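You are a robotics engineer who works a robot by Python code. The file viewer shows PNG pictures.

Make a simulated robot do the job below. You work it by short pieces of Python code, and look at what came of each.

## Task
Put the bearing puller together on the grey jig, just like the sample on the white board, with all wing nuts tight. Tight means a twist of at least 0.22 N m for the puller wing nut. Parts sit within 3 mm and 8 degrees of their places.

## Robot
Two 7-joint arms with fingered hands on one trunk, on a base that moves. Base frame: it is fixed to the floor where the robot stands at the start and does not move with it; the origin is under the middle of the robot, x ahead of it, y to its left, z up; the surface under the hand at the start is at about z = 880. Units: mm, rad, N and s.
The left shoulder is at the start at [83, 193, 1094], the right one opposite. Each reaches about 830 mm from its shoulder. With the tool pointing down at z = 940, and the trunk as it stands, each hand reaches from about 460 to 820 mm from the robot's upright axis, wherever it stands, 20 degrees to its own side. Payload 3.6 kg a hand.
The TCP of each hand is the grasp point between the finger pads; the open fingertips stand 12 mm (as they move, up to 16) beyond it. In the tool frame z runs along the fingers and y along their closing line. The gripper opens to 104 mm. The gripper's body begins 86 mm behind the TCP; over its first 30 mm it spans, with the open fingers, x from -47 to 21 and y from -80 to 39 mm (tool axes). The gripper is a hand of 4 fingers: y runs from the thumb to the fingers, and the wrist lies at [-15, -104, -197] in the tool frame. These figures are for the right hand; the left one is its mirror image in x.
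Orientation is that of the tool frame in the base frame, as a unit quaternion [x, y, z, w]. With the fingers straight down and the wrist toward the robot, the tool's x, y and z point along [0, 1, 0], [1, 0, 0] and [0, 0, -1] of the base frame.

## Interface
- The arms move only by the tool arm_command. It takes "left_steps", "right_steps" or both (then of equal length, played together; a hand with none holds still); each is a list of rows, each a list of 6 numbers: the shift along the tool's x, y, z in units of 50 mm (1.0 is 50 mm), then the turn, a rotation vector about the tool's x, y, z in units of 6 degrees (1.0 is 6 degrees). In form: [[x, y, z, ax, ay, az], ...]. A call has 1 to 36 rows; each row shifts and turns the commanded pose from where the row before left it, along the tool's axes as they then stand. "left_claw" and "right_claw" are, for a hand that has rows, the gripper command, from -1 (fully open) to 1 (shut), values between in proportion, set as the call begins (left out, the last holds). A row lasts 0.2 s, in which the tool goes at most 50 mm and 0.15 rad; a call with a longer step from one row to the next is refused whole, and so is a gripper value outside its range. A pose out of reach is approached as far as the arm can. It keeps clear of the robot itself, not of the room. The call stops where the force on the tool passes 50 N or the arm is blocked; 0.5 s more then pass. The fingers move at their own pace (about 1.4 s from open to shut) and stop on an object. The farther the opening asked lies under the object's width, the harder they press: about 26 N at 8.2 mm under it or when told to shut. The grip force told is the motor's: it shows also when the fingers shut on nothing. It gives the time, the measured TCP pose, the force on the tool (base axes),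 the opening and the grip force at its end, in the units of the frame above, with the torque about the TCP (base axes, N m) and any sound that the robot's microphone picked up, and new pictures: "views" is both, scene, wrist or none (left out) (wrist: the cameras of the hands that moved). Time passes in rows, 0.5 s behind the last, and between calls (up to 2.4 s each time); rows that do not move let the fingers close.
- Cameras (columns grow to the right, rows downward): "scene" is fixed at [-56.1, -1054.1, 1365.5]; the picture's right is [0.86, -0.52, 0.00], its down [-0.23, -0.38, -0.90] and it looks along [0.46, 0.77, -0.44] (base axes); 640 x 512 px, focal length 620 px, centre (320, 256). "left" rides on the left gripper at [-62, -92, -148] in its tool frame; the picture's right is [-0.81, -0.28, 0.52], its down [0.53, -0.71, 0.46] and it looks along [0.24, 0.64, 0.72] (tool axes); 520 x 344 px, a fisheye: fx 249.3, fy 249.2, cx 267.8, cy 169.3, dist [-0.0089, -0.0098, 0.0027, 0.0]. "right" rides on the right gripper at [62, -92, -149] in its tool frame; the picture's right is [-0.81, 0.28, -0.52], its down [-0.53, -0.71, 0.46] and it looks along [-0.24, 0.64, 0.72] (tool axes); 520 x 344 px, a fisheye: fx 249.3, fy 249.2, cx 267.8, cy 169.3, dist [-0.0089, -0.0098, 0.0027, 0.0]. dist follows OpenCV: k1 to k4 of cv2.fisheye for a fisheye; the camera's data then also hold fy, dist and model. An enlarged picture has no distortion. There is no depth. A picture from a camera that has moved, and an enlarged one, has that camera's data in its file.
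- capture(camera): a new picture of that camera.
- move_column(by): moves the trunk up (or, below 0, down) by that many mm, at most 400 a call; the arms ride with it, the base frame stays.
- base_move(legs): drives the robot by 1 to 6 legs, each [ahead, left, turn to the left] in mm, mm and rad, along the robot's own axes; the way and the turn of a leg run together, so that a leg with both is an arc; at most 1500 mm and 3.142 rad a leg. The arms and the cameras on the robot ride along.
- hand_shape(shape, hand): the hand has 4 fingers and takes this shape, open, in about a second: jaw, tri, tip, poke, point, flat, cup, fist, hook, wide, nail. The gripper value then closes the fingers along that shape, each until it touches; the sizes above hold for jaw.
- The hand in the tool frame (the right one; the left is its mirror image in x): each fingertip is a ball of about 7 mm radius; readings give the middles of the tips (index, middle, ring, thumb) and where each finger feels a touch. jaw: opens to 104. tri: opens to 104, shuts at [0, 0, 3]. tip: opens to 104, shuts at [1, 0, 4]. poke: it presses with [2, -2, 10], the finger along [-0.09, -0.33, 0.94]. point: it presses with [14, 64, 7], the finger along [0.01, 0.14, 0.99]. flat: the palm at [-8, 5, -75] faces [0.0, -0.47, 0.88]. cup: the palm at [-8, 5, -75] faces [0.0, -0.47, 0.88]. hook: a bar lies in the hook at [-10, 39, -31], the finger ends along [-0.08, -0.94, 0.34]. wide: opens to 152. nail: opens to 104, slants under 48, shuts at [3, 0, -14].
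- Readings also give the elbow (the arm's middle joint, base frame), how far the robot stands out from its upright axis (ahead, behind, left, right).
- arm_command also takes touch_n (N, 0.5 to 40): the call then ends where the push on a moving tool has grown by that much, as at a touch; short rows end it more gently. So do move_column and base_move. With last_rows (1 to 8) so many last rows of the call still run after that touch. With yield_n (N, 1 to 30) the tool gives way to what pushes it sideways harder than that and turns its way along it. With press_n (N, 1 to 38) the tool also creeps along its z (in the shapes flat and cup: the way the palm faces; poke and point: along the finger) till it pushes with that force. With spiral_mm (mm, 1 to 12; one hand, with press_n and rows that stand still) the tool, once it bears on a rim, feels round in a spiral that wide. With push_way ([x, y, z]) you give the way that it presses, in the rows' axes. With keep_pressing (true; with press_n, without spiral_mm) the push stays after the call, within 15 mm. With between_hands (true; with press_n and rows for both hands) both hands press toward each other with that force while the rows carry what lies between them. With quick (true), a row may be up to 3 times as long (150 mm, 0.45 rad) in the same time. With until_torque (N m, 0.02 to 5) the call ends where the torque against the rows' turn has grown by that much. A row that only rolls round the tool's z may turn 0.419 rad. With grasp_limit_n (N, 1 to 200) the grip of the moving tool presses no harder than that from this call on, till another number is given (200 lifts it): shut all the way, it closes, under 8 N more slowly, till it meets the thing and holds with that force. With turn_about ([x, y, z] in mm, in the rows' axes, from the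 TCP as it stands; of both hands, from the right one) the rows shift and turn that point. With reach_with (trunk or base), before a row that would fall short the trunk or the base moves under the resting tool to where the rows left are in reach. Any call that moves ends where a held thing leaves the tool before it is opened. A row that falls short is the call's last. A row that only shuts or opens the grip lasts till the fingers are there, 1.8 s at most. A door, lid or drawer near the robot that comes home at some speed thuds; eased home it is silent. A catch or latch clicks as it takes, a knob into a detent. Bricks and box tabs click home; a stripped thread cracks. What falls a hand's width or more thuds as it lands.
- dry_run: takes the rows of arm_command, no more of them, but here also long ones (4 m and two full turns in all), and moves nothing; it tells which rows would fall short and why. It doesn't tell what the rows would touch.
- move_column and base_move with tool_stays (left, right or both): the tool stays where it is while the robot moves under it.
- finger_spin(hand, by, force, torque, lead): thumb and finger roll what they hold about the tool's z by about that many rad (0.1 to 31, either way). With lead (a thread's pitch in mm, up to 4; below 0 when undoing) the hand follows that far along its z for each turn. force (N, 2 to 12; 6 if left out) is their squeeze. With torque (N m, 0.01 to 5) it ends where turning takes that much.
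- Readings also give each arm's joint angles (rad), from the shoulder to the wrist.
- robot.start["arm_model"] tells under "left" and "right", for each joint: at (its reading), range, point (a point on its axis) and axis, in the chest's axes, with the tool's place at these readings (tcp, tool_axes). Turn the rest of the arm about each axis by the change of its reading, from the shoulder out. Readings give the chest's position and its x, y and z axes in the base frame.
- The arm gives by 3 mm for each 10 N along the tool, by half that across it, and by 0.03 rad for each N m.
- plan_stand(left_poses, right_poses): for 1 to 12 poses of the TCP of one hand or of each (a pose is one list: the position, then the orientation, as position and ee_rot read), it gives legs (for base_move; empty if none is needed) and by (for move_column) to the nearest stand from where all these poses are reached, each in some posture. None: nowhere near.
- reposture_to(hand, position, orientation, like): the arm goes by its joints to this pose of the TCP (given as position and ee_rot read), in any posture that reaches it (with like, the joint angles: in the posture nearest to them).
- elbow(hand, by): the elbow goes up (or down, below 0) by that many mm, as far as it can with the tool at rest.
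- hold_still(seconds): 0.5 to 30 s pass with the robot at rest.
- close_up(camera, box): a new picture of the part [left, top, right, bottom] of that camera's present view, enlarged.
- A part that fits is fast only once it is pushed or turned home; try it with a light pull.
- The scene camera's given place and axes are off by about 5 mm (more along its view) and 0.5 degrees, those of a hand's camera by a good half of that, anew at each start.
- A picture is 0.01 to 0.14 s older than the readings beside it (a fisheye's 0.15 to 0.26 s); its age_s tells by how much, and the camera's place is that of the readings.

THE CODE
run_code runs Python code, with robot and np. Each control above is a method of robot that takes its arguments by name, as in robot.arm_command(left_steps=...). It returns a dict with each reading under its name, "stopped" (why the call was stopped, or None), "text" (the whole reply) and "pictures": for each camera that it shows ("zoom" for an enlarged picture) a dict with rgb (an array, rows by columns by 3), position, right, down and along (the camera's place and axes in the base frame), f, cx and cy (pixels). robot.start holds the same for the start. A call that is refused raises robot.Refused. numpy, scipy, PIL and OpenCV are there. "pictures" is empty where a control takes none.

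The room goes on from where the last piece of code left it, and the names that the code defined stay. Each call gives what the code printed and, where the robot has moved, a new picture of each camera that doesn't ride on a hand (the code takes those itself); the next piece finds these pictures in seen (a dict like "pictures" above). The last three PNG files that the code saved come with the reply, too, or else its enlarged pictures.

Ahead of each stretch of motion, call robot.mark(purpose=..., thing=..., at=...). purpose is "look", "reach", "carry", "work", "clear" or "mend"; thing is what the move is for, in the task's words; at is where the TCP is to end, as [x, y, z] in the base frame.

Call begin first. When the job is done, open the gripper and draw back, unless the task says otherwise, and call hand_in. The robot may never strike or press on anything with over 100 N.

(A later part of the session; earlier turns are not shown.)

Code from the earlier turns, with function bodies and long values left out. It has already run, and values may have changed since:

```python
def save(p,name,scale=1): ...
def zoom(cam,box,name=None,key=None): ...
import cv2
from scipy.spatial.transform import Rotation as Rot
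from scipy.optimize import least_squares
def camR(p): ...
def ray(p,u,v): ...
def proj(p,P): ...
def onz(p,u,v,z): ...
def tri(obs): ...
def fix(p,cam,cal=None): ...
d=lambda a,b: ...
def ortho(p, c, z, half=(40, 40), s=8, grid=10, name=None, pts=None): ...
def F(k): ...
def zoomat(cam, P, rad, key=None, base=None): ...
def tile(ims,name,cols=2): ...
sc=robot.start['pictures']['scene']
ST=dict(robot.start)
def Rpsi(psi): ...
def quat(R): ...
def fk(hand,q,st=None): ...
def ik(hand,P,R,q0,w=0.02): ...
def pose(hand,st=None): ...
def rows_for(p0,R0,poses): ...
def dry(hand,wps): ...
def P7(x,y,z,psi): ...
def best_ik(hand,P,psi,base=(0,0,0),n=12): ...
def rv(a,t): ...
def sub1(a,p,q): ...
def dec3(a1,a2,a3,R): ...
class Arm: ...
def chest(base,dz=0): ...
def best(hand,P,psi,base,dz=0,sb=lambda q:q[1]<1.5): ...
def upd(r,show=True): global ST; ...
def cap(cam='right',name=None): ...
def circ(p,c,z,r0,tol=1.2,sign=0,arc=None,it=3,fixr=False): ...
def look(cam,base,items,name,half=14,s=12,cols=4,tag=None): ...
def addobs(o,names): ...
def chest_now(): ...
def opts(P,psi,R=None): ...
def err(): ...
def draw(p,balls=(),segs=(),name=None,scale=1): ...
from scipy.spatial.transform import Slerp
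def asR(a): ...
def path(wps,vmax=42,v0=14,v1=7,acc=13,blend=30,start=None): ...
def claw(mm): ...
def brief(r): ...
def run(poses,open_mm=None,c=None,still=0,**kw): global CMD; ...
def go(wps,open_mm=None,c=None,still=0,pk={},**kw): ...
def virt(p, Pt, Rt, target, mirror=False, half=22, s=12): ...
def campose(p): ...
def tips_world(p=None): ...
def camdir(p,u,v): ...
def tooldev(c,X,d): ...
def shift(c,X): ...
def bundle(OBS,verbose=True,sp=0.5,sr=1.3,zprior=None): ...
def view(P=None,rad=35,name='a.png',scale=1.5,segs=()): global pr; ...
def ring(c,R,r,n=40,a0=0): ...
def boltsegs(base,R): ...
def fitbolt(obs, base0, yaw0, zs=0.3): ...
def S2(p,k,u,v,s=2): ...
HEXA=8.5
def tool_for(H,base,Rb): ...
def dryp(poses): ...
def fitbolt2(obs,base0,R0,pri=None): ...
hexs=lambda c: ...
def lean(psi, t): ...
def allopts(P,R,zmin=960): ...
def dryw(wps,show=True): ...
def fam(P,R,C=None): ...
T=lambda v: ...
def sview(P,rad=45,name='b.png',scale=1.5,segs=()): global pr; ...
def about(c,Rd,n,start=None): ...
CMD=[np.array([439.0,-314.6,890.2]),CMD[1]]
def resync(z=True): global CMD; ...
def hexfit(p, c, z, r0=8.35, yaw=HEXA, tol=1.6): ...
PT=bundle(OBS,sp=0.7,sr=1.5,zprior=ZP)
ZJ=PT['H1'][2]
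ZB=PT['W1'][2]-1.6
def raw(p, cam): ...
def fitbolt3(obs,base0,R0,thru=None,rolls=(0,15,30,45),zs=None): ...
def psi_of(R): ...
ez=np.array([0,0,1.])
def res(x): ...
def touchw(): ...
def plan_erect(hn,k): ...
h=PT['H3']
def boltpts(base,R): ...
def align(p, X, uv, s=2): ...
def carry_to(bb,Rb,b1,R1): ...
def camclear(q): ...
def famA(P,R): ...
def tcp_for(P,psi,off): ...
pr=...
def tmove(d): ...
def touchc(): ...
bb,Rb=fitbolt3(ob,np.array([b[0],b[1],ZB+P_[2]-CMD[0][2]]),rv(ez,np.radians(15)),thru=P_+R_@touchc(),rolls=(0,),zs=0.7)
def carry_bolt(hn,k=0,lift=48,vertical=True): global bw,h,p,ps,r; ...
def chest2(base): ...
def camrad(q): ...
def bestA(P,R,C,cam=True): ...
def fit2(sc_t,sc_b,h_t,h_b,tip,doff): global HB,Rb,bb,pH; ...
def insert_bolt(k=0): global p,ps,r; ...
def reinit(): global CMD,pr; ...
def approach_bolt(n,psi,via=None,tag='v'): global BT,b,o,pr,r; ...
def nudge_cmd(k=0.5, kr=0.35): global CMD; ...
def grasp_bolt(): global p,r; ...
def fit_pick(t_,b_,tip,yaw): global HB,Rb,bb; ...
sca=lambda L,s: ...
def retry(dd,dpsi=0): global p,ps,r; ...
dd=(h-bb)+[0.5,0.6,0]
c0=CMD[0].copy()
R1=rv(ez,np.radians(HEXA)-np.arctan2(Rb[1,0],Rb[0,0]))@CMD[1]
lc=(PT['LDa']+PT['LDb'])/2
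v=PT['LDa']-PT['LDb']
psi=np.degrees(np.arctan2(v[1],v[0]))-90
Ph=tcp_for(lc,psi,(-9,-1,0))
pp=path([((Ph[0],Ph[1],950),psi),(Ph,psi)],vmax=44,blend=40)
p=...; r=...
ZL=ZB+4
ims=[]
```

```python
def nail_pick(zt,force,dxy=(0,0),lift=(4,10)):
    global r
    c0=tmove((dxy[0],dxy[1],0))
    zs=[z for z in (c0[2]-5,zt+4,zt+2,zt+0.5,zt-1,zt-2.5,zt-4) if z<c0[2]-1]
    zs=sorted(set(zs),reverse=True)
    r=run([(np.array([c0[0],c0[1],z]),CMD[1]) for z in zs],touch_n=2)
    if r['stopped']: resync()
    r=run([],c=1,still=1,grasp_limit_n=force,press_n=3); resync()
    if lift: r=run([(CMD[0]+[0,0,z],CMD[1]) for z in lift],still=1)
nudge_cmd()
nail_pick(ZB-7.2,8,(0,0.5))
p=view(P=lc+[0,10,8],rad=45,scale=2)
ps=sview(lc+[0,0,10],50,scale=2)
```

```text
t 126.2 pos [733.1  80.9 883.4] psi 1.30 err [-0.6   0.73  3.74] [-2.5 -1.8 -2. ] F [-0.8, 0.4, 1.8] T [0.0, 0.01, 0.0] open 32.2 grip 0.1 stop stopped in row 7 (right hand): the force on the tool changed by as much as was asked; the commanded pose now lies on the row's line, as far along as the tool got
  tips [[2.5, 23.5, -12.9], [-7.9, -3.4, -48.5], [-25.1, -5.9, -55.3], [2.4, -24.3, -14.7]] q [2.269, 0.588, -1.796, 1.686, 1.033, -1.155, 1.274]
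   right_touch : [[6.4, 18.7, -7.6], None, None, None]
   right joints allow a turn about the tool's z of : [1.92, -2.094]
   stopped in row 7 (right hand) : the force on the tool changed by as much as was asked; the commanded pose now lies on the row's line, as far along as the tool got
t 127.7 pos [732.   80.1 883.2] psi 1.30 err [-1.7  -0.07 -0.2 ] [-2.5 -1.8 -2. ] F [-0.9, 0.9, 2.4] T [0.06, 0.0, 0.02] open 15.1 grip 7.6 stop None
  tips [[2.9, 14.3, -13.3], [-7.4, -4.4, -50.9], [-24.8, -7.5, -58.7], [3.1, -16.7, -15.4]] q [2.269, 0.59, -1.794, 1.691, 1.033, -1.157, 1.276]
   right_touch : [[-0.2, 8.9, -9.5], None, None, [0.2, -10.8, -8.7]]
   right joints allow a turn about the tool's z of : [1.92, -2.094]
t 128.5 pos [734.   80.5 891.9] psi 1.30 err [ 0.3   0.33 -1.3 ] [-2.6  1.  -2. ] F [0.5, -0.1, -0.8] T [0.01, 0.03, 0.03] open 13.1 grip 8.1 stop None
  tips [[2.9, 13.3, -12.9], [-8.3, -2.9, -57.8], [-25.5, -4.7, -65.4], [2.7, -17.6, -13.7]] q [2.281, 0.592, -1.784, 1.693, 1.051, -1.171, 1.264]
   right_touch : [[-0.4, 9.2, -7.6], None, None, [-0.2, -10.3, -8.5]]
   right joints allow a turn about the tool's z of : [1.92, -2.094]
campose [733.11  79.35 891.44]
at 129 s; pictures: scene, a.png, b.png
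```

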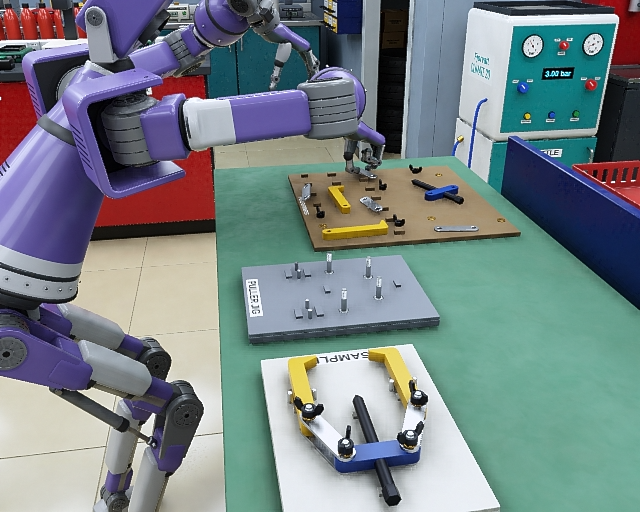

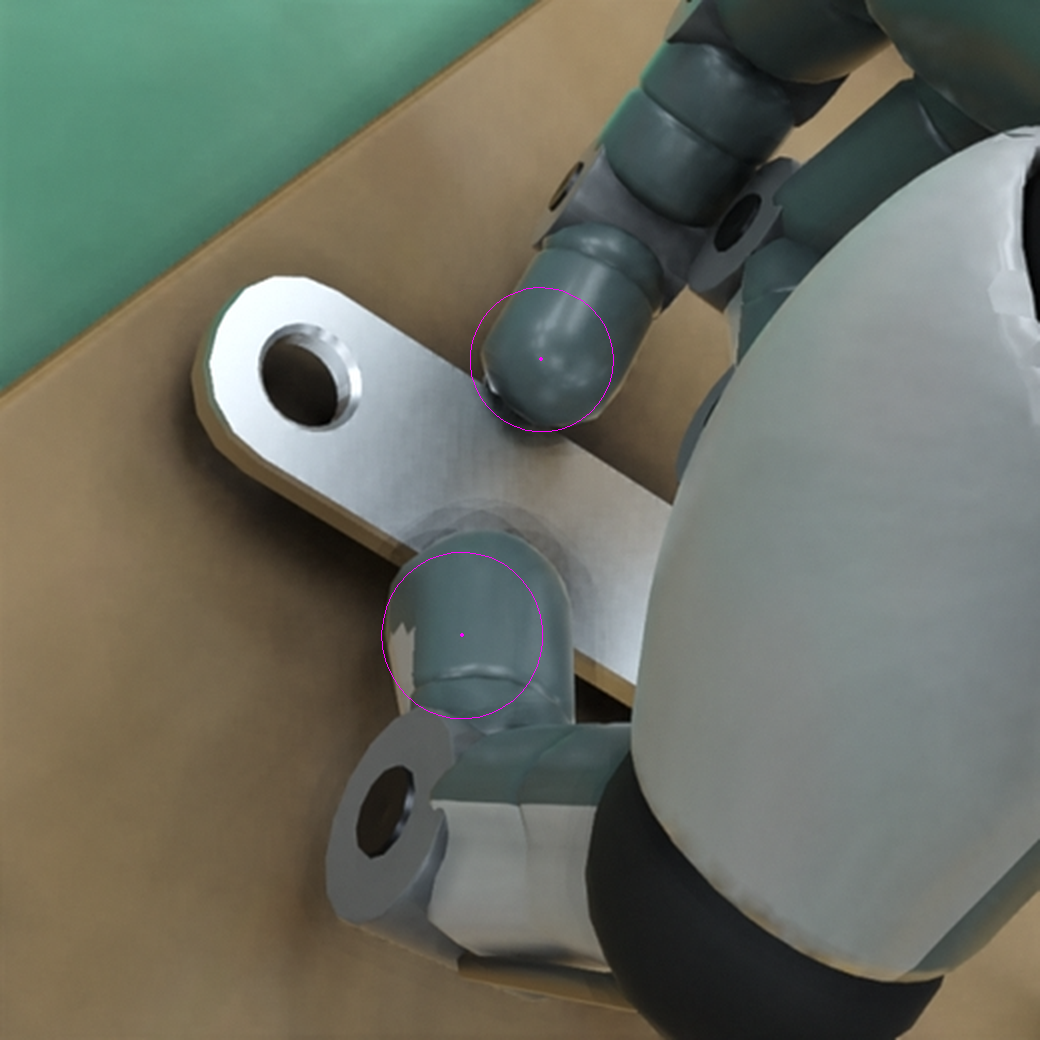

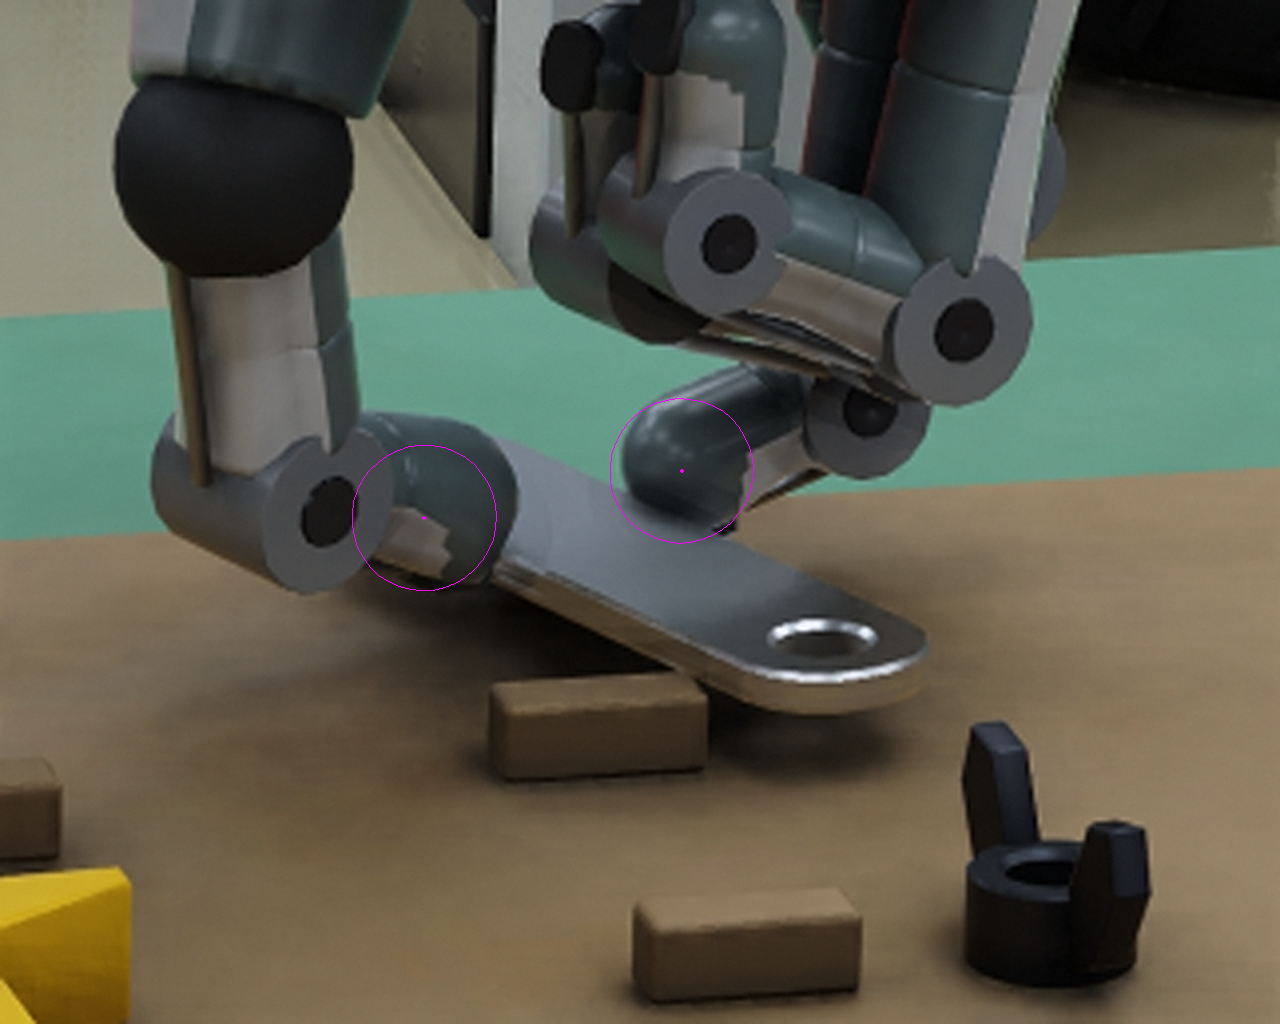

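```python
def linkmodel(w=9.85,L=32,rh=5.2):
    P=[];N=[]
    for x in np.arange(-30,30.1,2):
        for s in (1,-1): P.append((x,s*w,0));N.append((0,s,0))
    for s in (1,-1):
        for a in np.radians(np.arange(-80,81,10)): n=(s*np.cos(a),np.sin(a),0); P.append((s*L+w*n[0],w*n[1],0));N.append(n)
        for a in np.radians(np.arange(0,360,15)): n=(np.cos(a),np.sin(a),0); P.append((s*L+rh*n[0],rh*n[1],0));N.append(n)
    return np.array(P,float),np.array(N,float)
LM=linkmodel()
def linksegs(c,R,w=9.85):
    a=np.radians(np.arange(-90,91,10)); o=np.concatenate([np.stack([32+w*np.cos(a),w*np.sin(a),0*a],1),np.stack([-32-w*np.cos(a),-w*np.sin(a),0*a],1)]); o=np.vstack([o,o[:1]])
    return [c+o@R.T,ring(c+32*R[:,0],R,5.2),ring(c-32*R[:,0],R,5.2)]
def edgefit(views,model,c,R,extra=None,tols=(1.5,1.0,0.6),prior=(5,0.3),thr=8):
    # views: (picture, mask function on model points)
    MP,MN=model; c=np.array(c,float); c00,R00=c.copy(),R.copy()
    for tol in tols:
        ob=[]
        for p_,mk in views:
            m=mk(MP); g=cv2.GaussianBlur(p_['rgb'].astype(np.float32),(0,0),0.8); rs=np.arange(-tol,tol+1e-6,0.05)
            X=c+(MP[m][:,None,:]+rs[None,:,None]*MN[m][:,None,:])@R.T; uv=proj(p_,X).astype(np.float32)
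            s=cv2.remap(g,uv[...,0],uv[...,1],cv2.INTER_CUBIC); dv=np.linalg.norm(s[:,4:]-s[:,:-4],axis=2); j=dv.argmax(1)
            H_,W_=g.shape[:2]; k=np.arange(len(j)); e=uv[k,j+2].astype(float)
            ok=(dv.max(1)>thr)&(j>0)&(j<dv.shape[1]-1)&(e[:,0]>2)&(e[:,0]<W_-3)&(e[:,1]>2)&(e[:,1]<H_-3)
            T_=np.cross(MN[m],[0,0,1.]); t2=proj(p_,c+(MP[m]+0.5*T_)@R.T)-proj(p_,c+MP[m]@R.T); t2/=np.linalg.norm(t2,axis=1)[:,None]; n2=np.stack([-t2[:,1],t2[:,0]],1)
            ob.append((p_,MP[m][ok],e[ok],n2[ok],np.linalg.norm(c-p_['position'])/p_['f']))
        def res(x):
            c1=c+x[:3];R1=Rot.from_rotvec(x[3:]).as_matrix()@R
            out=[((proj(p_,c1+M@R1.T)-e)*n2).sum(1)*sc_/0.15 for p_,M,e,n2,sc_ in ob]
            out+=[(c1-c00)/prior[0],Rot.from_matrix(R1@R00.T).as_rotvec()/prior[1]]
            if extra: out.append(np.array(extra(c1,R1)))
            return np.concatenate(out)
        s_=least_squares(res,np.zeros(6),loss='cauchy',x_scale=[1,1,1,.03,.03,.03]); c=c+s_.x[:3];R=Rot.from_rotvec(s_.x[3:]).as_matrix()@R
    print('fit',c,'yaw %.2f'%np.degrees(np.arctan2(R[1,0],R[0,0])),'pitch %.1f roll %.1f'%(np.degrees(np.arcsin(R[2,0])),np.degrees(np.arcsin(R[2,1]))),'med %.2f'%(0.15*np.median(np.abs(s_.fun))),[len(o_[1]) for o_ in ob])
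    return c,R
def ptfit(obs,c,R,extra=None,prior=(5,0.2)):
    def res(x):
        c1=c+x[:3];R1=Rot.from_rotvec(x[3:]).as_matrix()@R; out=[]
        for p_,M,u,v in obs: out+=list((proj(p_,c1+R1@np.array(M,float))-[u,v])*np.linalg.norm(c-p_['position'])/p_['f']/0.3)
        return out+list(x[:3]/prior[0])+list(x[3:]/prior[1])+(list(extra(c1,R1)) if extra else [])
    x=least_squares(res,np.zeros(6)).x; return c+x[:3],Rot.from_rotvec(x[3:]).as_matrix()@R
P_,R_=campose(pr); tc=P_+R_@touchc()
ex=lambda c,R:[(R.T@(tc-c))[1]/0.5,((R.T@(tc-c))[2]+2)/0.8]
c,R=ptfit([S2(p,(32,0,0),310,377),S2(ps,(-32,0,0),823,637)],lc+[0,0,9],rv(ez,np.radians(91.4)),ex)
c,R=edgefit([(p,lambda M:(M[:,0]>17)|((M[:,0]>-5)&(M[:,0]<3))),(ps,lambda M:M[:,0]<-8)],LM,c,R,ex)
draw(p,segs=linksegs(c,R),name='a.png',scale=1.5); draw(ps,segs=linksegs(c,R),name='b.png',scale=1.5)
HL=(R_.T@(c-P_),R_.T@R); print(HL)
```

```text
fit [732.03  70.7  902.08] yaw 90.23 pitch -0.8 roll -0.5 med 0.07 [59, 39]
(array([ -8.69,  -1.31, -10.59]), array([[ 1.  ,  0.02,  0.01],
       [ 0.02, -1.  , -0.01],
       [ 0.01,  0.01, -1.  ]]))
at 129 s; pictures: a.png, b.png
```

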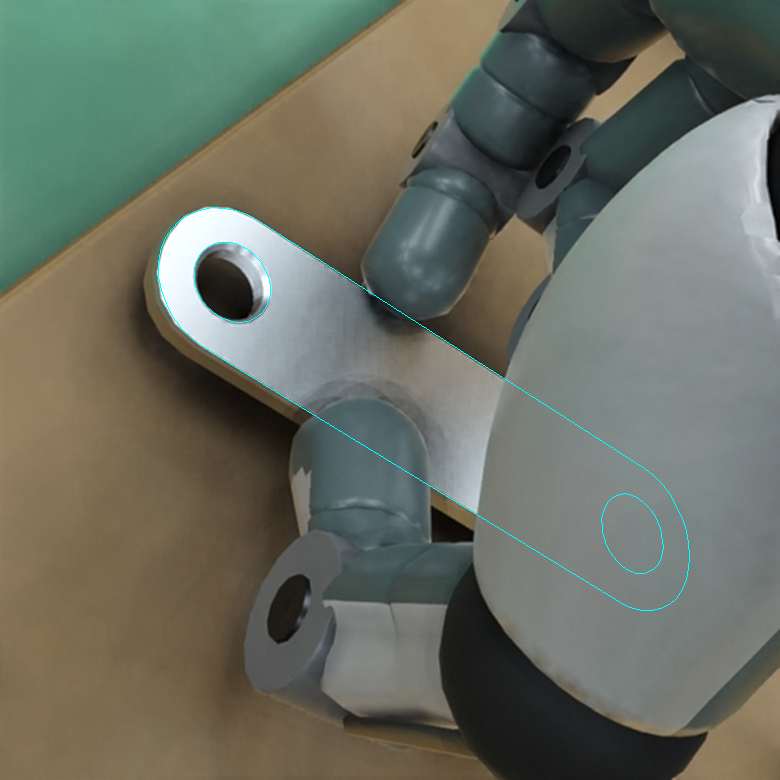

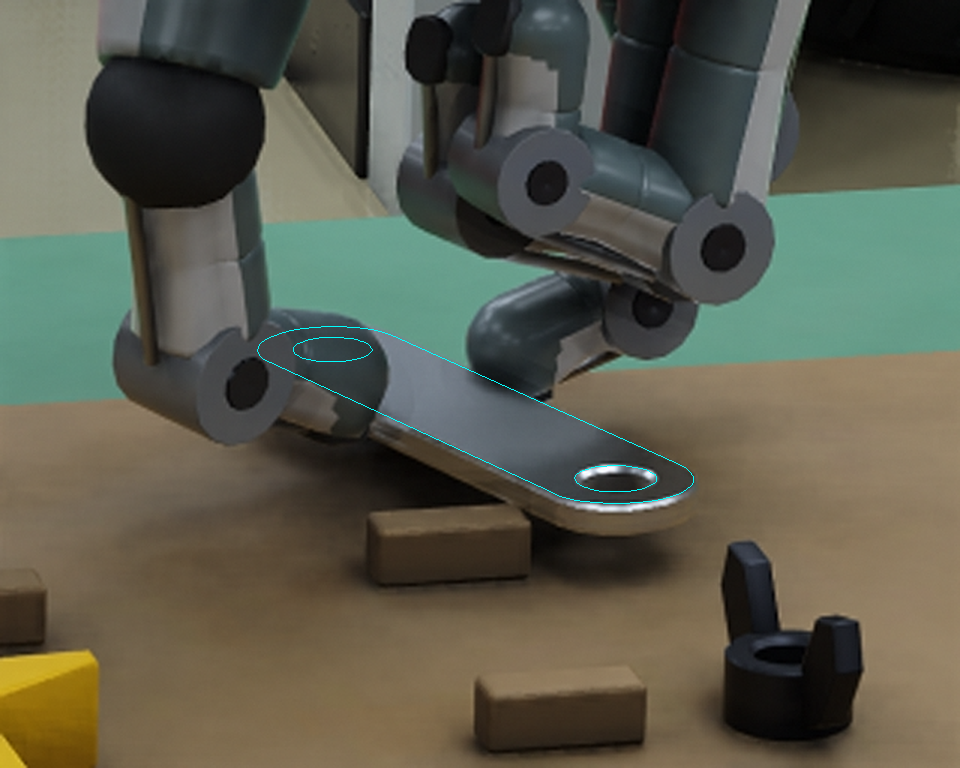

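```python
ZT=932.3
def pairframe(a,b_):  # x from b_ to a
    v=PT[a]-PT[b_]; return (PT[a]+PT[b_])/2*[1,1,0],rv(ez,np.arctan2(v[1],v[0]))
def carry_link(a,b_,hover=4,lift=950,blend=35):
    global r,ps,p,lw,tgt
    m,Rl=pairframe(a,b_); tgt=(m,Rl); Pt,Rt=tool_for(HL,m+[0,0,ZT+4+hover],Rl); zt=Pt[2]+lift-(ZT+4+hover)
    pp=path([((CMD[0][0],CMD[0][1],zt),CMD[1]),((Pt[0],Pt[1],zt),Rt),(Pt,Rt)],vmax=40,v1=5,blend=blend)
    print('psi',psi_of(Rt),Rt[2])
    if not dryp(pp+[(Pt-[0,0,38],Rt)]): return
    robot.mark(purpose='carry',thing='link',at=(Pt-[0,0,38]).tolist())
    r=run(pp,still=2); lw=(CMD[0]+Rt@HL[0],Rt@HL[1]); print('camrad',camrad(ST['right_joint angles']))
    ts=[ring(PT[n]*[1,1,0]+[0,0,ZT],np.eye(3),3) for n in (a,b_)]
    ps=sview(m+[0,0,935],46,scale=2,segs=linksegs(*lw)+ts)
    p=view(P=m+[0,0,935]+16*Rl[:,0],rad=34,scale=2,segs=linksegs(*lw)+ts)
nudge_cmd()
carry_link('H1','H2')
```

```text
psi 44.683524489234934 [ 0.01 -0.01 -1.  ]
dry: 18 every row is in reach
t 132.4 pos [ 425.  -315.1  928.6] psi 44.57 err [-0.01 -0.4  -1.18] [ 1.9 -1.5 -2. ] F [-0.4, -0.1, -0.2] T [0.02, 0.0, 0.0] open 13.1 grip 8.0 stop None
  tips [[2.9, 13.3, -12.9], [-8.3, -2.9, -57.8], [-25.5, -4.7, -65.4], [2.7, -17.6, -13.7]] q [2.529, 2.079, -1.672, 1.901, 1.972, -1.457, -0.876]
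   left_mean force : [0.07, -0.3, 0.44]
   right_mean force : [-0.33, -0.39, -0.67]
   right_touch : [[-1.2, 9.1, -8.8], None, None, [-0.1, -10.9, -6.4]]
   right joints allow a turn about the tool's z of : [2.443, -1.222]
camrad 63.4914021772664
campose [ 425.25 -315.61  928.27]
at 132 s; pictures: scene, b.png, a.png
```

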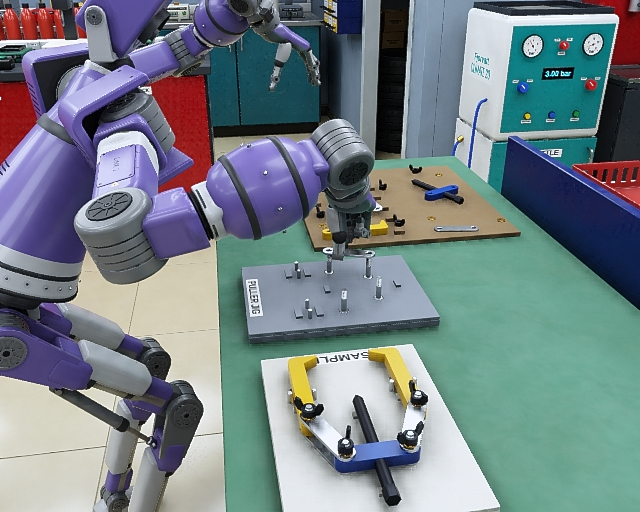

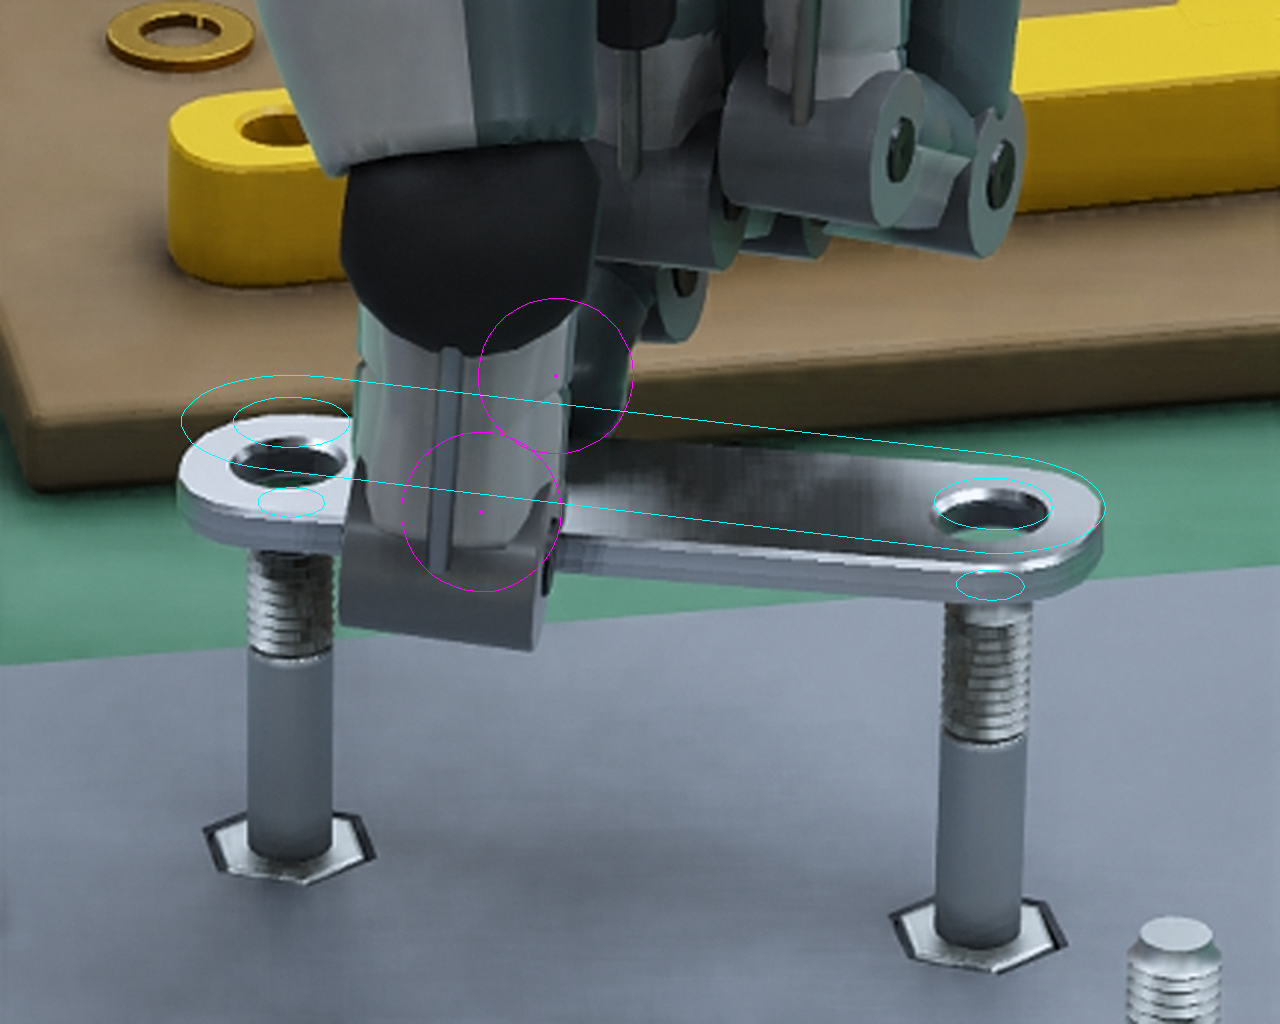

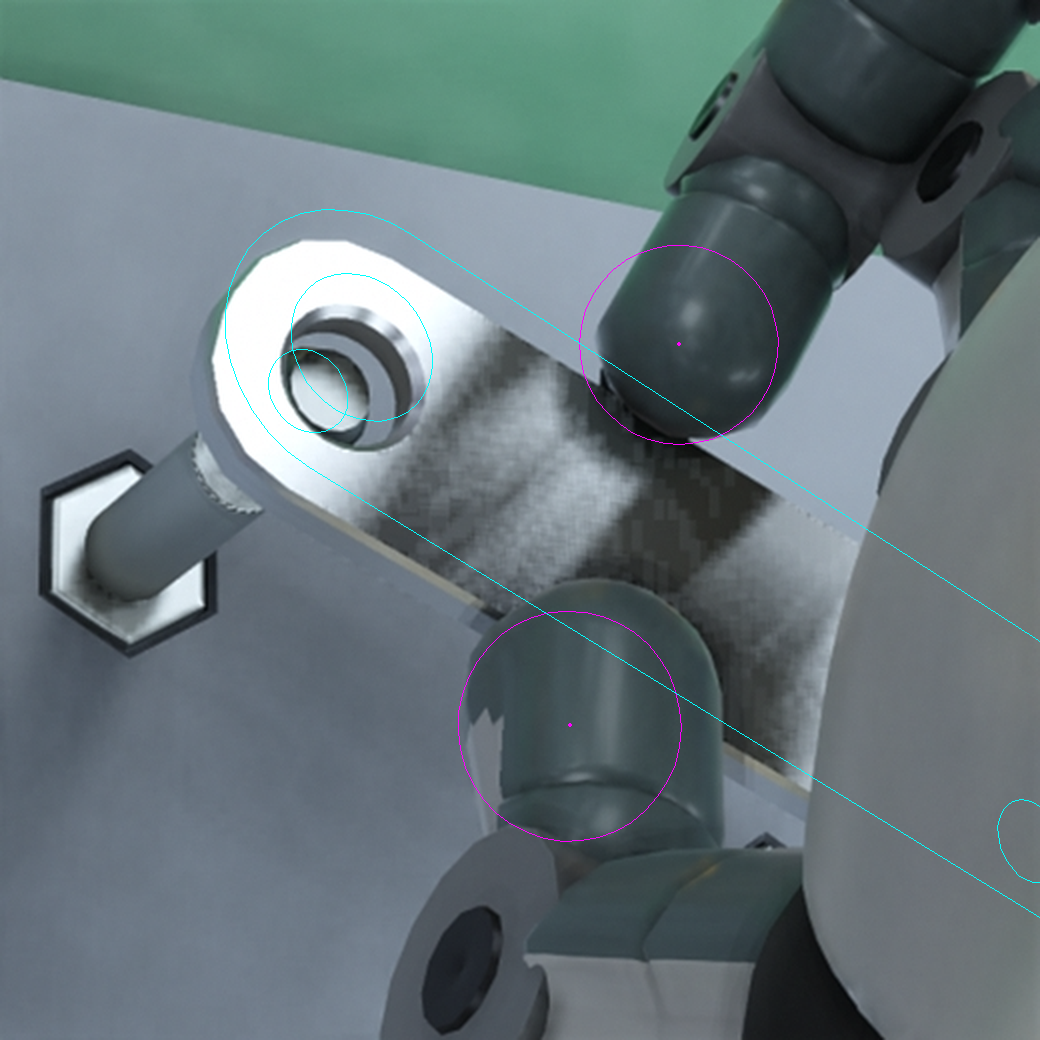

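```python
def align_hex(p_,n):
    c=hexfit(p_,PT[n],ZJ,tol=2.2); q=dict(p_); e=align(p_,PT[n],(proj(p_,c[0])+.5)*2-.5); print('hex',c[0]-PT[n],c[1:]); return e
pH,e=align_hex(p,'H1'); P_,R_=campose(pr); tc=P_+e+R_@touchc()
ex=lambda c,R:[(R.T@(tc-c))[1]/0.5,((R.T@(tc-c))[2]+2)/1.5]
c,R=ptfit([S2(pH,(32,0,0),352,378),S2(ps,(-32,0,0),991,513),S2(ps,(32,0,0),288,462)],*lw,ex)
c,R=edgefit([(pH,lambda M:(M[:,0]>17)|((M[:,0]>-5)&(M[:,0]<3))),(ps,lambda M:(M[:,0]<-8)|(M[:,0]>30))],LM,c,R,ex)
def report(c,R,a,b_):
    for s,n in ((1,a),(-1,b_)): print(n,'hole bottom - tip',c+s*32*R[:,0]-4*R[:,2]-PT[n]*[1,1,0]-[0,0,ZT])
report(c,R,'H1','H2')
ts=[ring(PT[n]*[1,1,0]+[0,0,ZT],np.eye(3),3) for n in ('H1','H2')]
draw(pH,segs=linksegs(c,R)+ts+hexs(PT['H1']),name='a.png',scale=1.5); draw(ps,segs=linksegs(c,R),name='b.png',scale=1.5)
print(R_.T@(c-P_-e))
```

```text
hex [ 1.64 -0.22  0.  ] (np.float64(7.399987085659532), np.float64(8.610141219056791), 0.015236518389315279)
fit [ 429.42 -322.51  938.34] yaw 133.63 pitch -2.7 roll -0.6 med 0.07 [57, 91]
H1 hole bottom - tip [-0.77 -0.88  0.55]
H2 hole bottom - tip [-0.76 -0.79  3.54]
[ -8.93  -1.29 -10.75]
at 132 s; pictures: a.png, b.png
```

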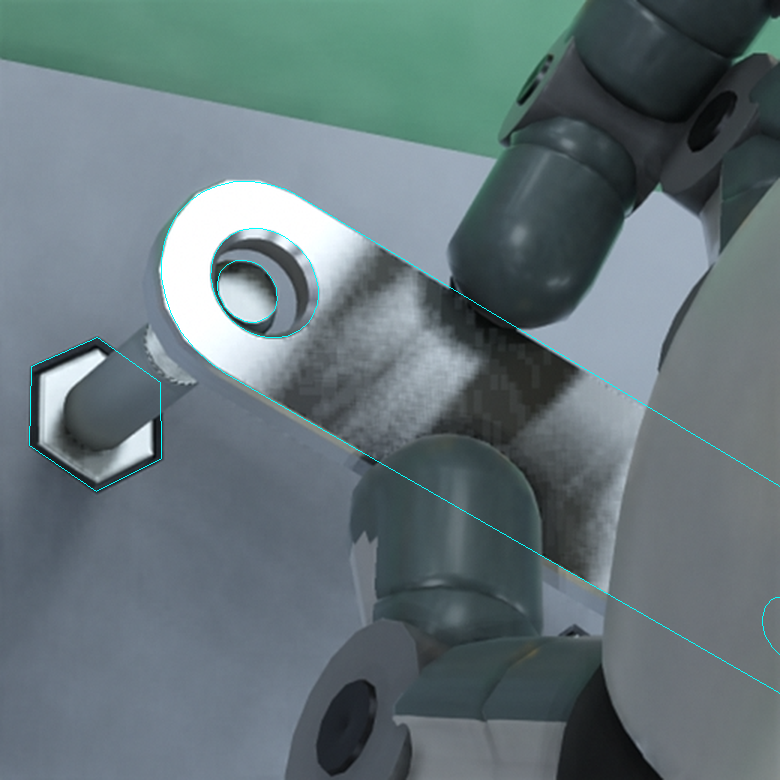

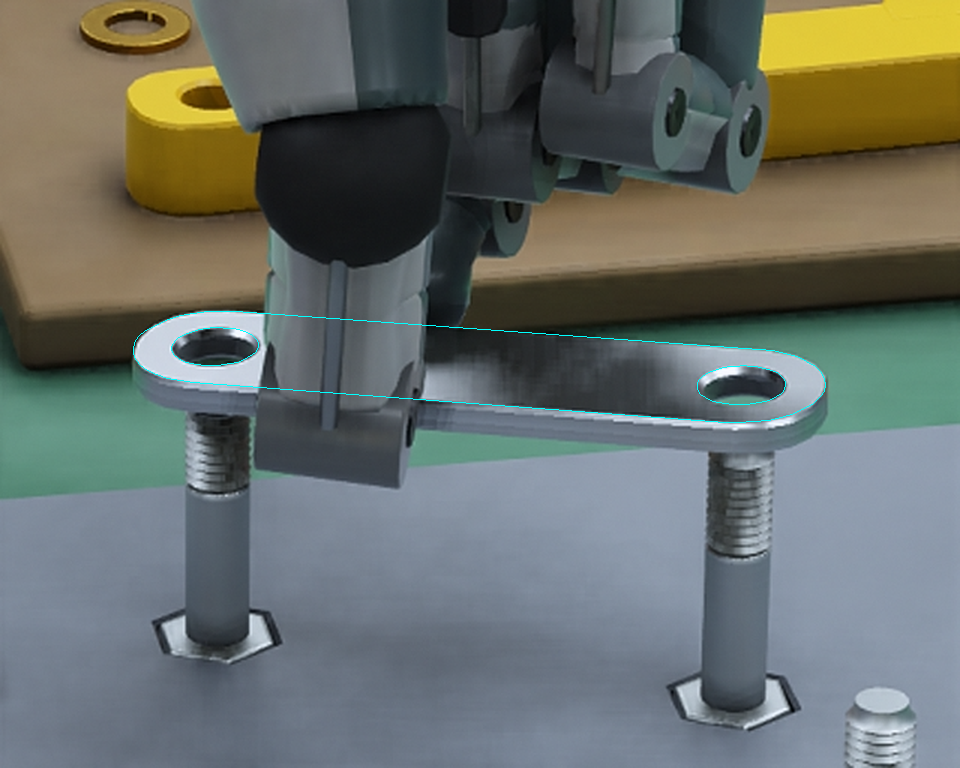

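```python
def lower_part(c,R,m,Rl,ztop_end,thick,tilt=1.0,touch=3,step=5,extra=2.5):
    global r
    # level the part (by the share tilt), centre it, then go down
    Rfull=Rl@R.T; yaw=rv(ez,np.arctan2(Rfull[1,0],Rfull[0,0])); D=Slerp([0,1],Rot.from_matrix([yaw,Rfull]))(tilt).as_matrix()
    Pt=np.array([m[0],m[1],c[2]])+D@(CMD[0]-c); Rt=D@CMD[1]; drop=c[2]-ztop_end
    zs=[0,1.5,4]+list(np.arange(4+step,drop-3,step))+[drop-2,drop-0.5,drop+1,drop+extra]
    pp=[(Pt-[0,0,z],Rt) for z in zs]
    if not dryp(pp): return
    r=run(pp,touch_n=touch)
    if r['stopped']: resync()
    print('left to go',drop-(Pt[2]-CMD[0][2]))
lower_part(c,R,*tgt,ZJ+4,4,tilt=0.6)
ps=sview(tgt[0]+[0,0,912],46,scale=1.5)
```

```text
dry: 12 every row is in reach
t 135.2 pos [ 426.4 -314.7  894. ] psi 44.58 err [ 0.65 -0.87  3.23] [ 2.5 -2.1 -1.1] F [0.4, -0.6, 0.0] T [-0.03, 0.01, -0.02] open 13.0 grip 7.9 stop stopped in row 11 (right hand): the force on the tool changed by as much as was asked; the commanded pose now lies on the row's line, as far along as the tool got
  tips [[3.8, 13.4, -12.8], [-7.8, -1.5, -57.9], [-24.8, -3.6, -66.4], [2.0, -17.6, -14.5]] q [2.494, 2.079, -1.766, 1.887, 1.967, -1.374, -0.925]
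   right_touch : [[1.3, 8.3, -8.3], None, None, [-0.7, -11.6, -5.7]]
   right joints allow a turn about the tool's z of : [2.443, -1.571]
   stopped in row 11 (right hand) : the force on the tool changed by as much as was asked; the commanded pose now lies on the row's line, as far along as the tool got
left to go 0.7284445531421397
campose [ 425.44 -313.81  892.97]
at 135 s; pictures: scene, b.png
```

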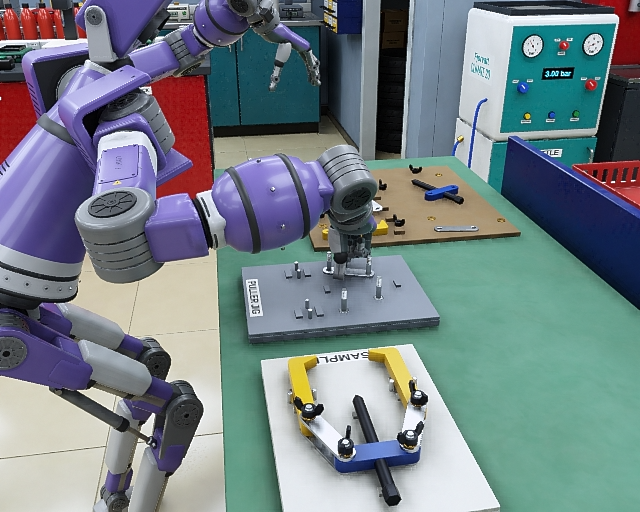

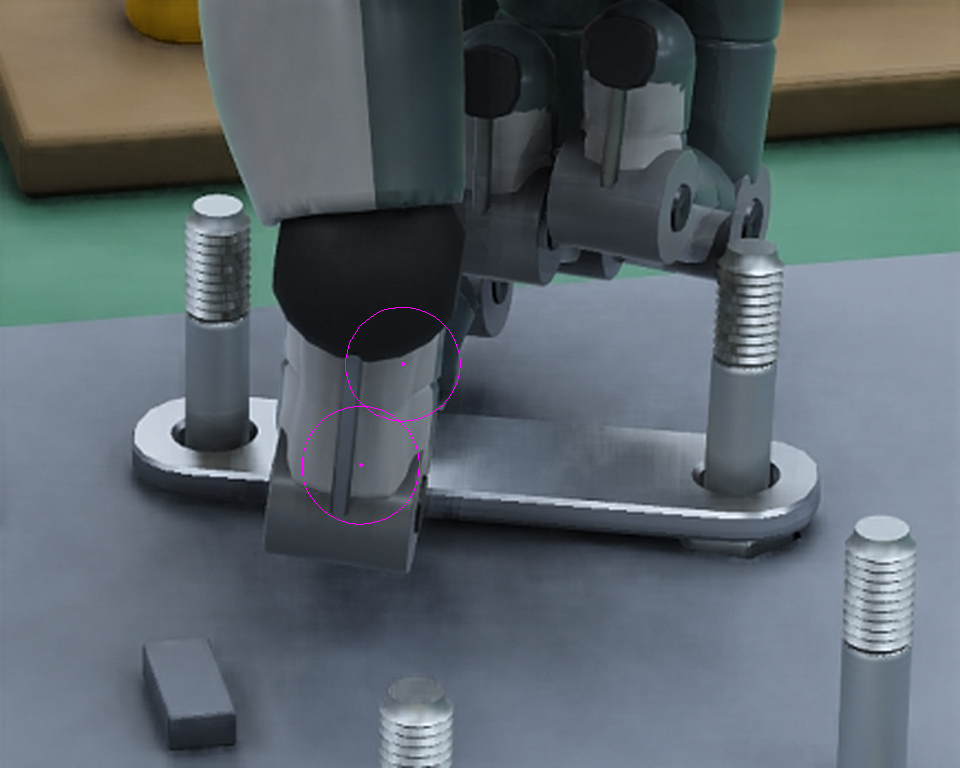

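```python
robot.mark(purpose='clear',thing='link',at=(CMD[0]+[0,0,50]).tolist())
r=run([],open_mm=31,still=1)
ps=sview(tgt[0]+[0,0,912],46,scale=1.3,name='c.png')
```

```text
t 136.9 pos [ 426.5 -314.6  894.2] psi 44.58 err [ 0.75 -0.77  0.2 ] [ 2.5 -2.1 -1.1] F [0.5, 0.6, 1.0] T [-0.02, 0.01, -0.04] open 31.2 grip 0.0 stop None
  tips [[1.4, 23.1, -14.3], [-9.4, -3.8, -46.3], [-25.8, -7.1, -55.9], [2.3, -24.3, -15.5]] q [2.494, 2.079, -1.766, 1.887, 1.967, -1.374, -0.925]
   left_mean force : [-0.23, 0.16, -0.07]
   right_mean force : [-0.07, -0.22, -0.15]
   right joints allow a turn about the tool's z of : [2.443, -1.571]
campose [ 425.55 -313.7   893.18]
at 137 s; pictures: scene, c.png
```

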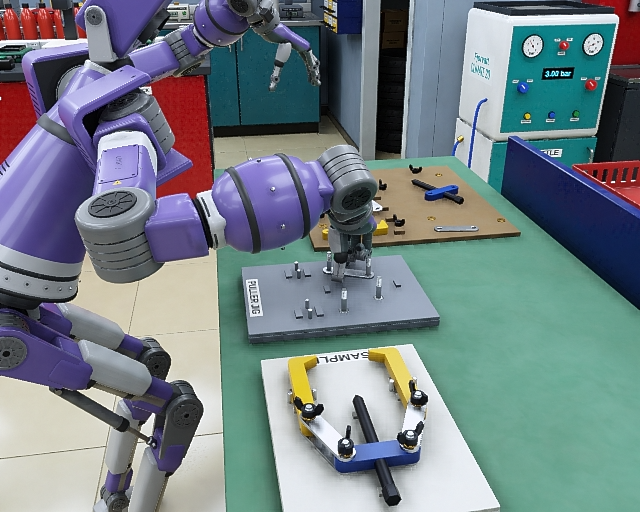

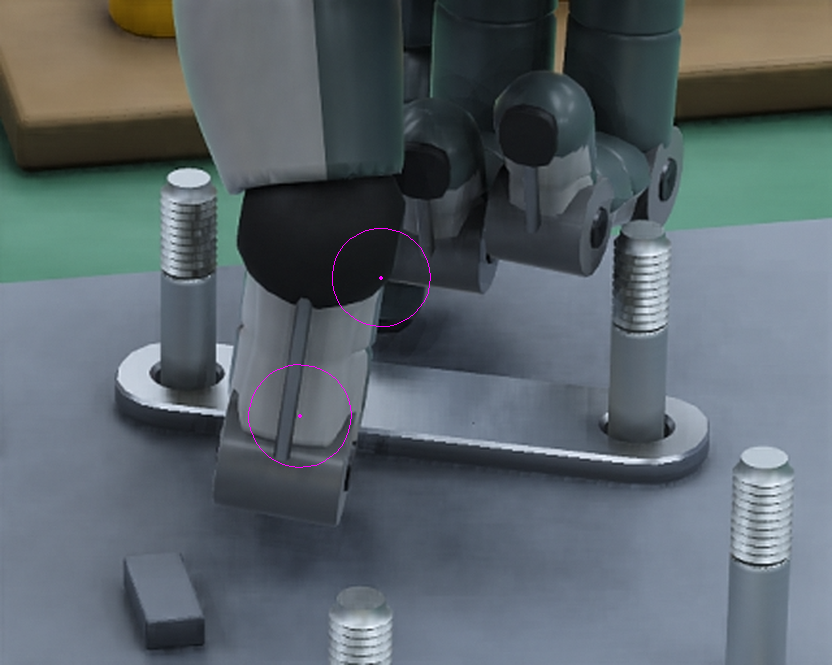

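```python
lc=(PT['LAa']+PT['LAb'])/2; v=PT['LAa']-PT['LAb']; la=np.degrees(np.arctan2(v[1],v[0])); psi=la-90
Ph=tcp_for(lc,psi,(-9.5,-1,0)); Ph[2]=897
pp=path([((CMD[0][0],CMD[0][1],955),CMD[1]),((Ph[0],Ph[1],940),psi),(Ph,psi)],vmax=42,blend=22)
if dryp(pp):
    robot.mark(purpose='reach',thing='link',at=[Ph[0],Ph[1],884])
    r=run(pp,still=2); print('camrad',camrad(ST['right_joint angles']))
    p=view(P=lc+[-12,7,0],rad=40,scale=1.5,segs=linksegs(lc*[1,1,0]+[0,0,ZL],rv(ez,np.radians(la))))
    ps=sview(PT['H3']*0.5+PT['H1']*0.5+[0,0,15],90,scale=1.3)
```

```text
dry: 12 every row is in reach
t 139.8 pos [ 698.6 -261.4  897.4] psi 60.09 err [-0.61  0.29  0.4 ] [2.4 1.4 0.2] F [-0.2, 0.2, -0.8] T [-0.01, 0.03, 0.02] open 31.2 grip 0.1 stop None
  tips [[1.4, 23.1, -14.3], [-9.4, -3.8, -46.3], [-25.8, -7.1, -55.9], [2.3, -24.3, -15.5]] q [2.232, 1.091, -1.751, 0.941, 2.279, -1.288, -1.276]
   left_mean force : [0.11, -0.09, -0.18]
   right_mean force : [0.13, 0.03, 0.22]
   right joints allow a turn about the tool's z of : [3.665, -0.349]
camrad 66.12999138165836
campose [ 698.97 -261.44  898.25]
at 140 s; pictures: scene, a.png, b.png
```

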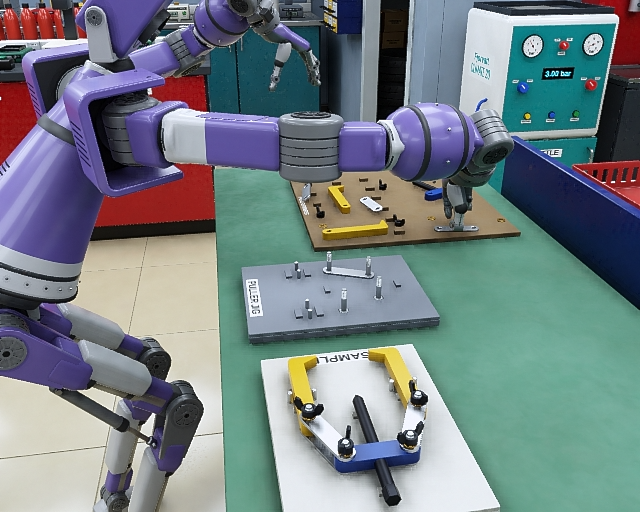

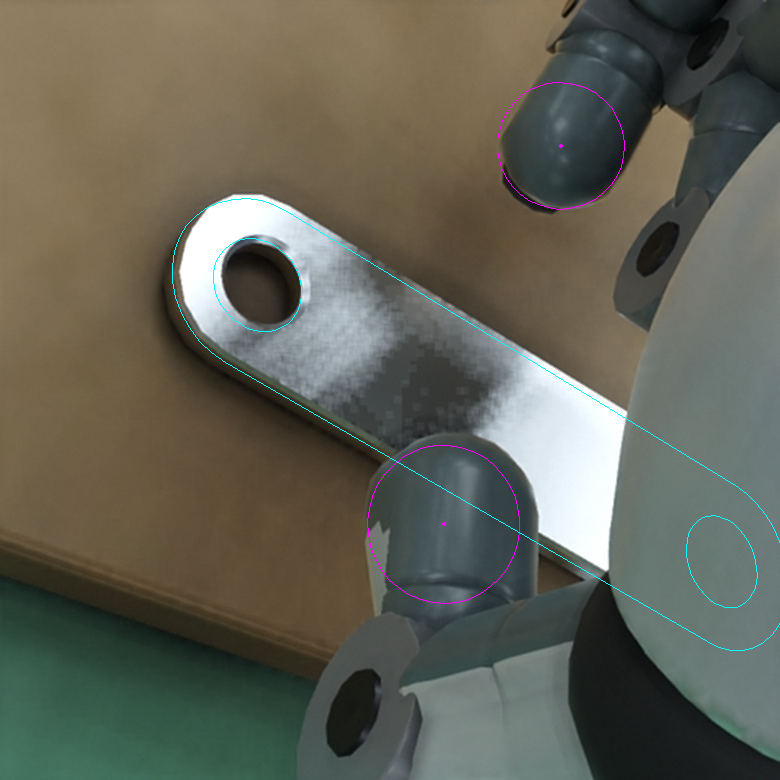

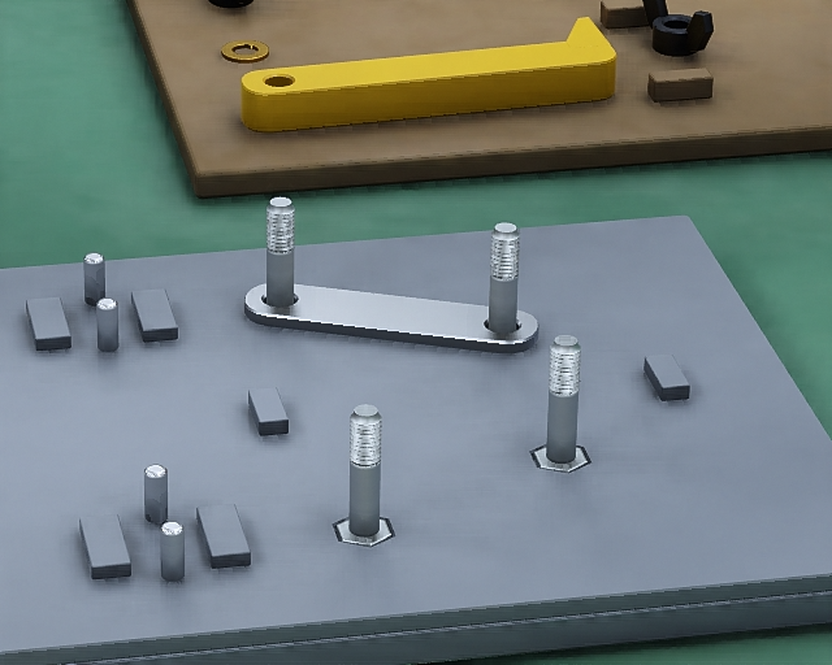

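```python
nudge_cmd()
nail_pick(ZB-7.2,7,(0,0.4))
P_,R_=pose('right'); g=(CMD[0]+CMD[1]@np.array([-9.7,-1.3,-10.8]),rv(ez,np.radians(la)))
p=view(P=g[0]+12*g[1][:,0],rad=38,scale=2,segs=linksegs(*g))
ps=sview(g[0],50,scale=2,segs=linksegs(*g))
```

```text
t 141.7 pos [ 701.3 -260.1  884.7] psi 60.09 err [2.11 1.11 5.04] [ 3.  -1.3  0.2] F [0.6, 0.8, 1.0] T [-0.03, -0.05, -0.01] open 30.8 grip 0.1 stop stopped in row 7 (right hand): the force on the tool changed by as much as was asked; the commanded pose now lies on the row's line, as far along as the tool got
  tips [[1.7, 21.8, -13.7], [-9.4, -3.8, -46.3], [-25.8, -7.1, -55.9], [2.3, -24.3, -15.5]] q [2.196, 1.087, -1.738, 0.941, 2.285, -1.264, -1.293]
   right_touch : [[6.4, 19.3, -6.0], None, None, None]
   right joints allow a turn about the tool's z of : [3.491, -0.349]
   stopped in row 7 (right hand) : the force on the tool changed by as much as was asked; the commanded pose now lies on the row's line, as far along as the tool got
t 143.4 pos [ 700.8 -259.6  883.2] psi 60.09 err [ 1.61  1.61 -1.5 ] [ 3.  -1.3  0.2] F [1.3, -0.6, 3.6] T [-0.01, 0.02, -0.02] open 14.6 grip 7.0 stop None
  tips [[4.4, 14.9, -12.3], [-9.5, -4.2, -53.9], [-25.1, -7.4, -62.1], [2.7, -16.0, -15.7]] q [2.194, 1.089, -1.738, 0.939, 2.285, -1.264, -1.295]
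   right_touch : [[0.9, 8.7, -10.1], None, None, [0.2, -11.5, -8.7]]
   right joints allow a turn about the tool's z of : [3.491, -0.349]
t 144.2 pos [ 699.7 -261.4  892.1] psi 60.09 err [ 0.51 -0.19 -1.1 ] [ 1.  -0.7  0.2] F [-0.2, 0.4, 0.3] T [-0.02, 0.0, 0.03] open 13.9 grip 6.9 stop None
  tips [[4.4, 14.9, -12.3], [-8.6, -3.4, -57.9], [-25.5, -5.4, -64.6], [2.7, -16.0, -15.7]] q [2.21, 1.091, -1.731, 0.942, 2.272, -1.281, -1.279]
   right_touch : [[0.4, 9.2, -7.4], None, None, [-0.2, -10.7, -8.3]]
   right joints allow a turn about the tool's z of : [3.665, -0.349]
campose [ 699.49 -261.46  891.63]
at 144 s; pictures: scene, a.png, b.png
```

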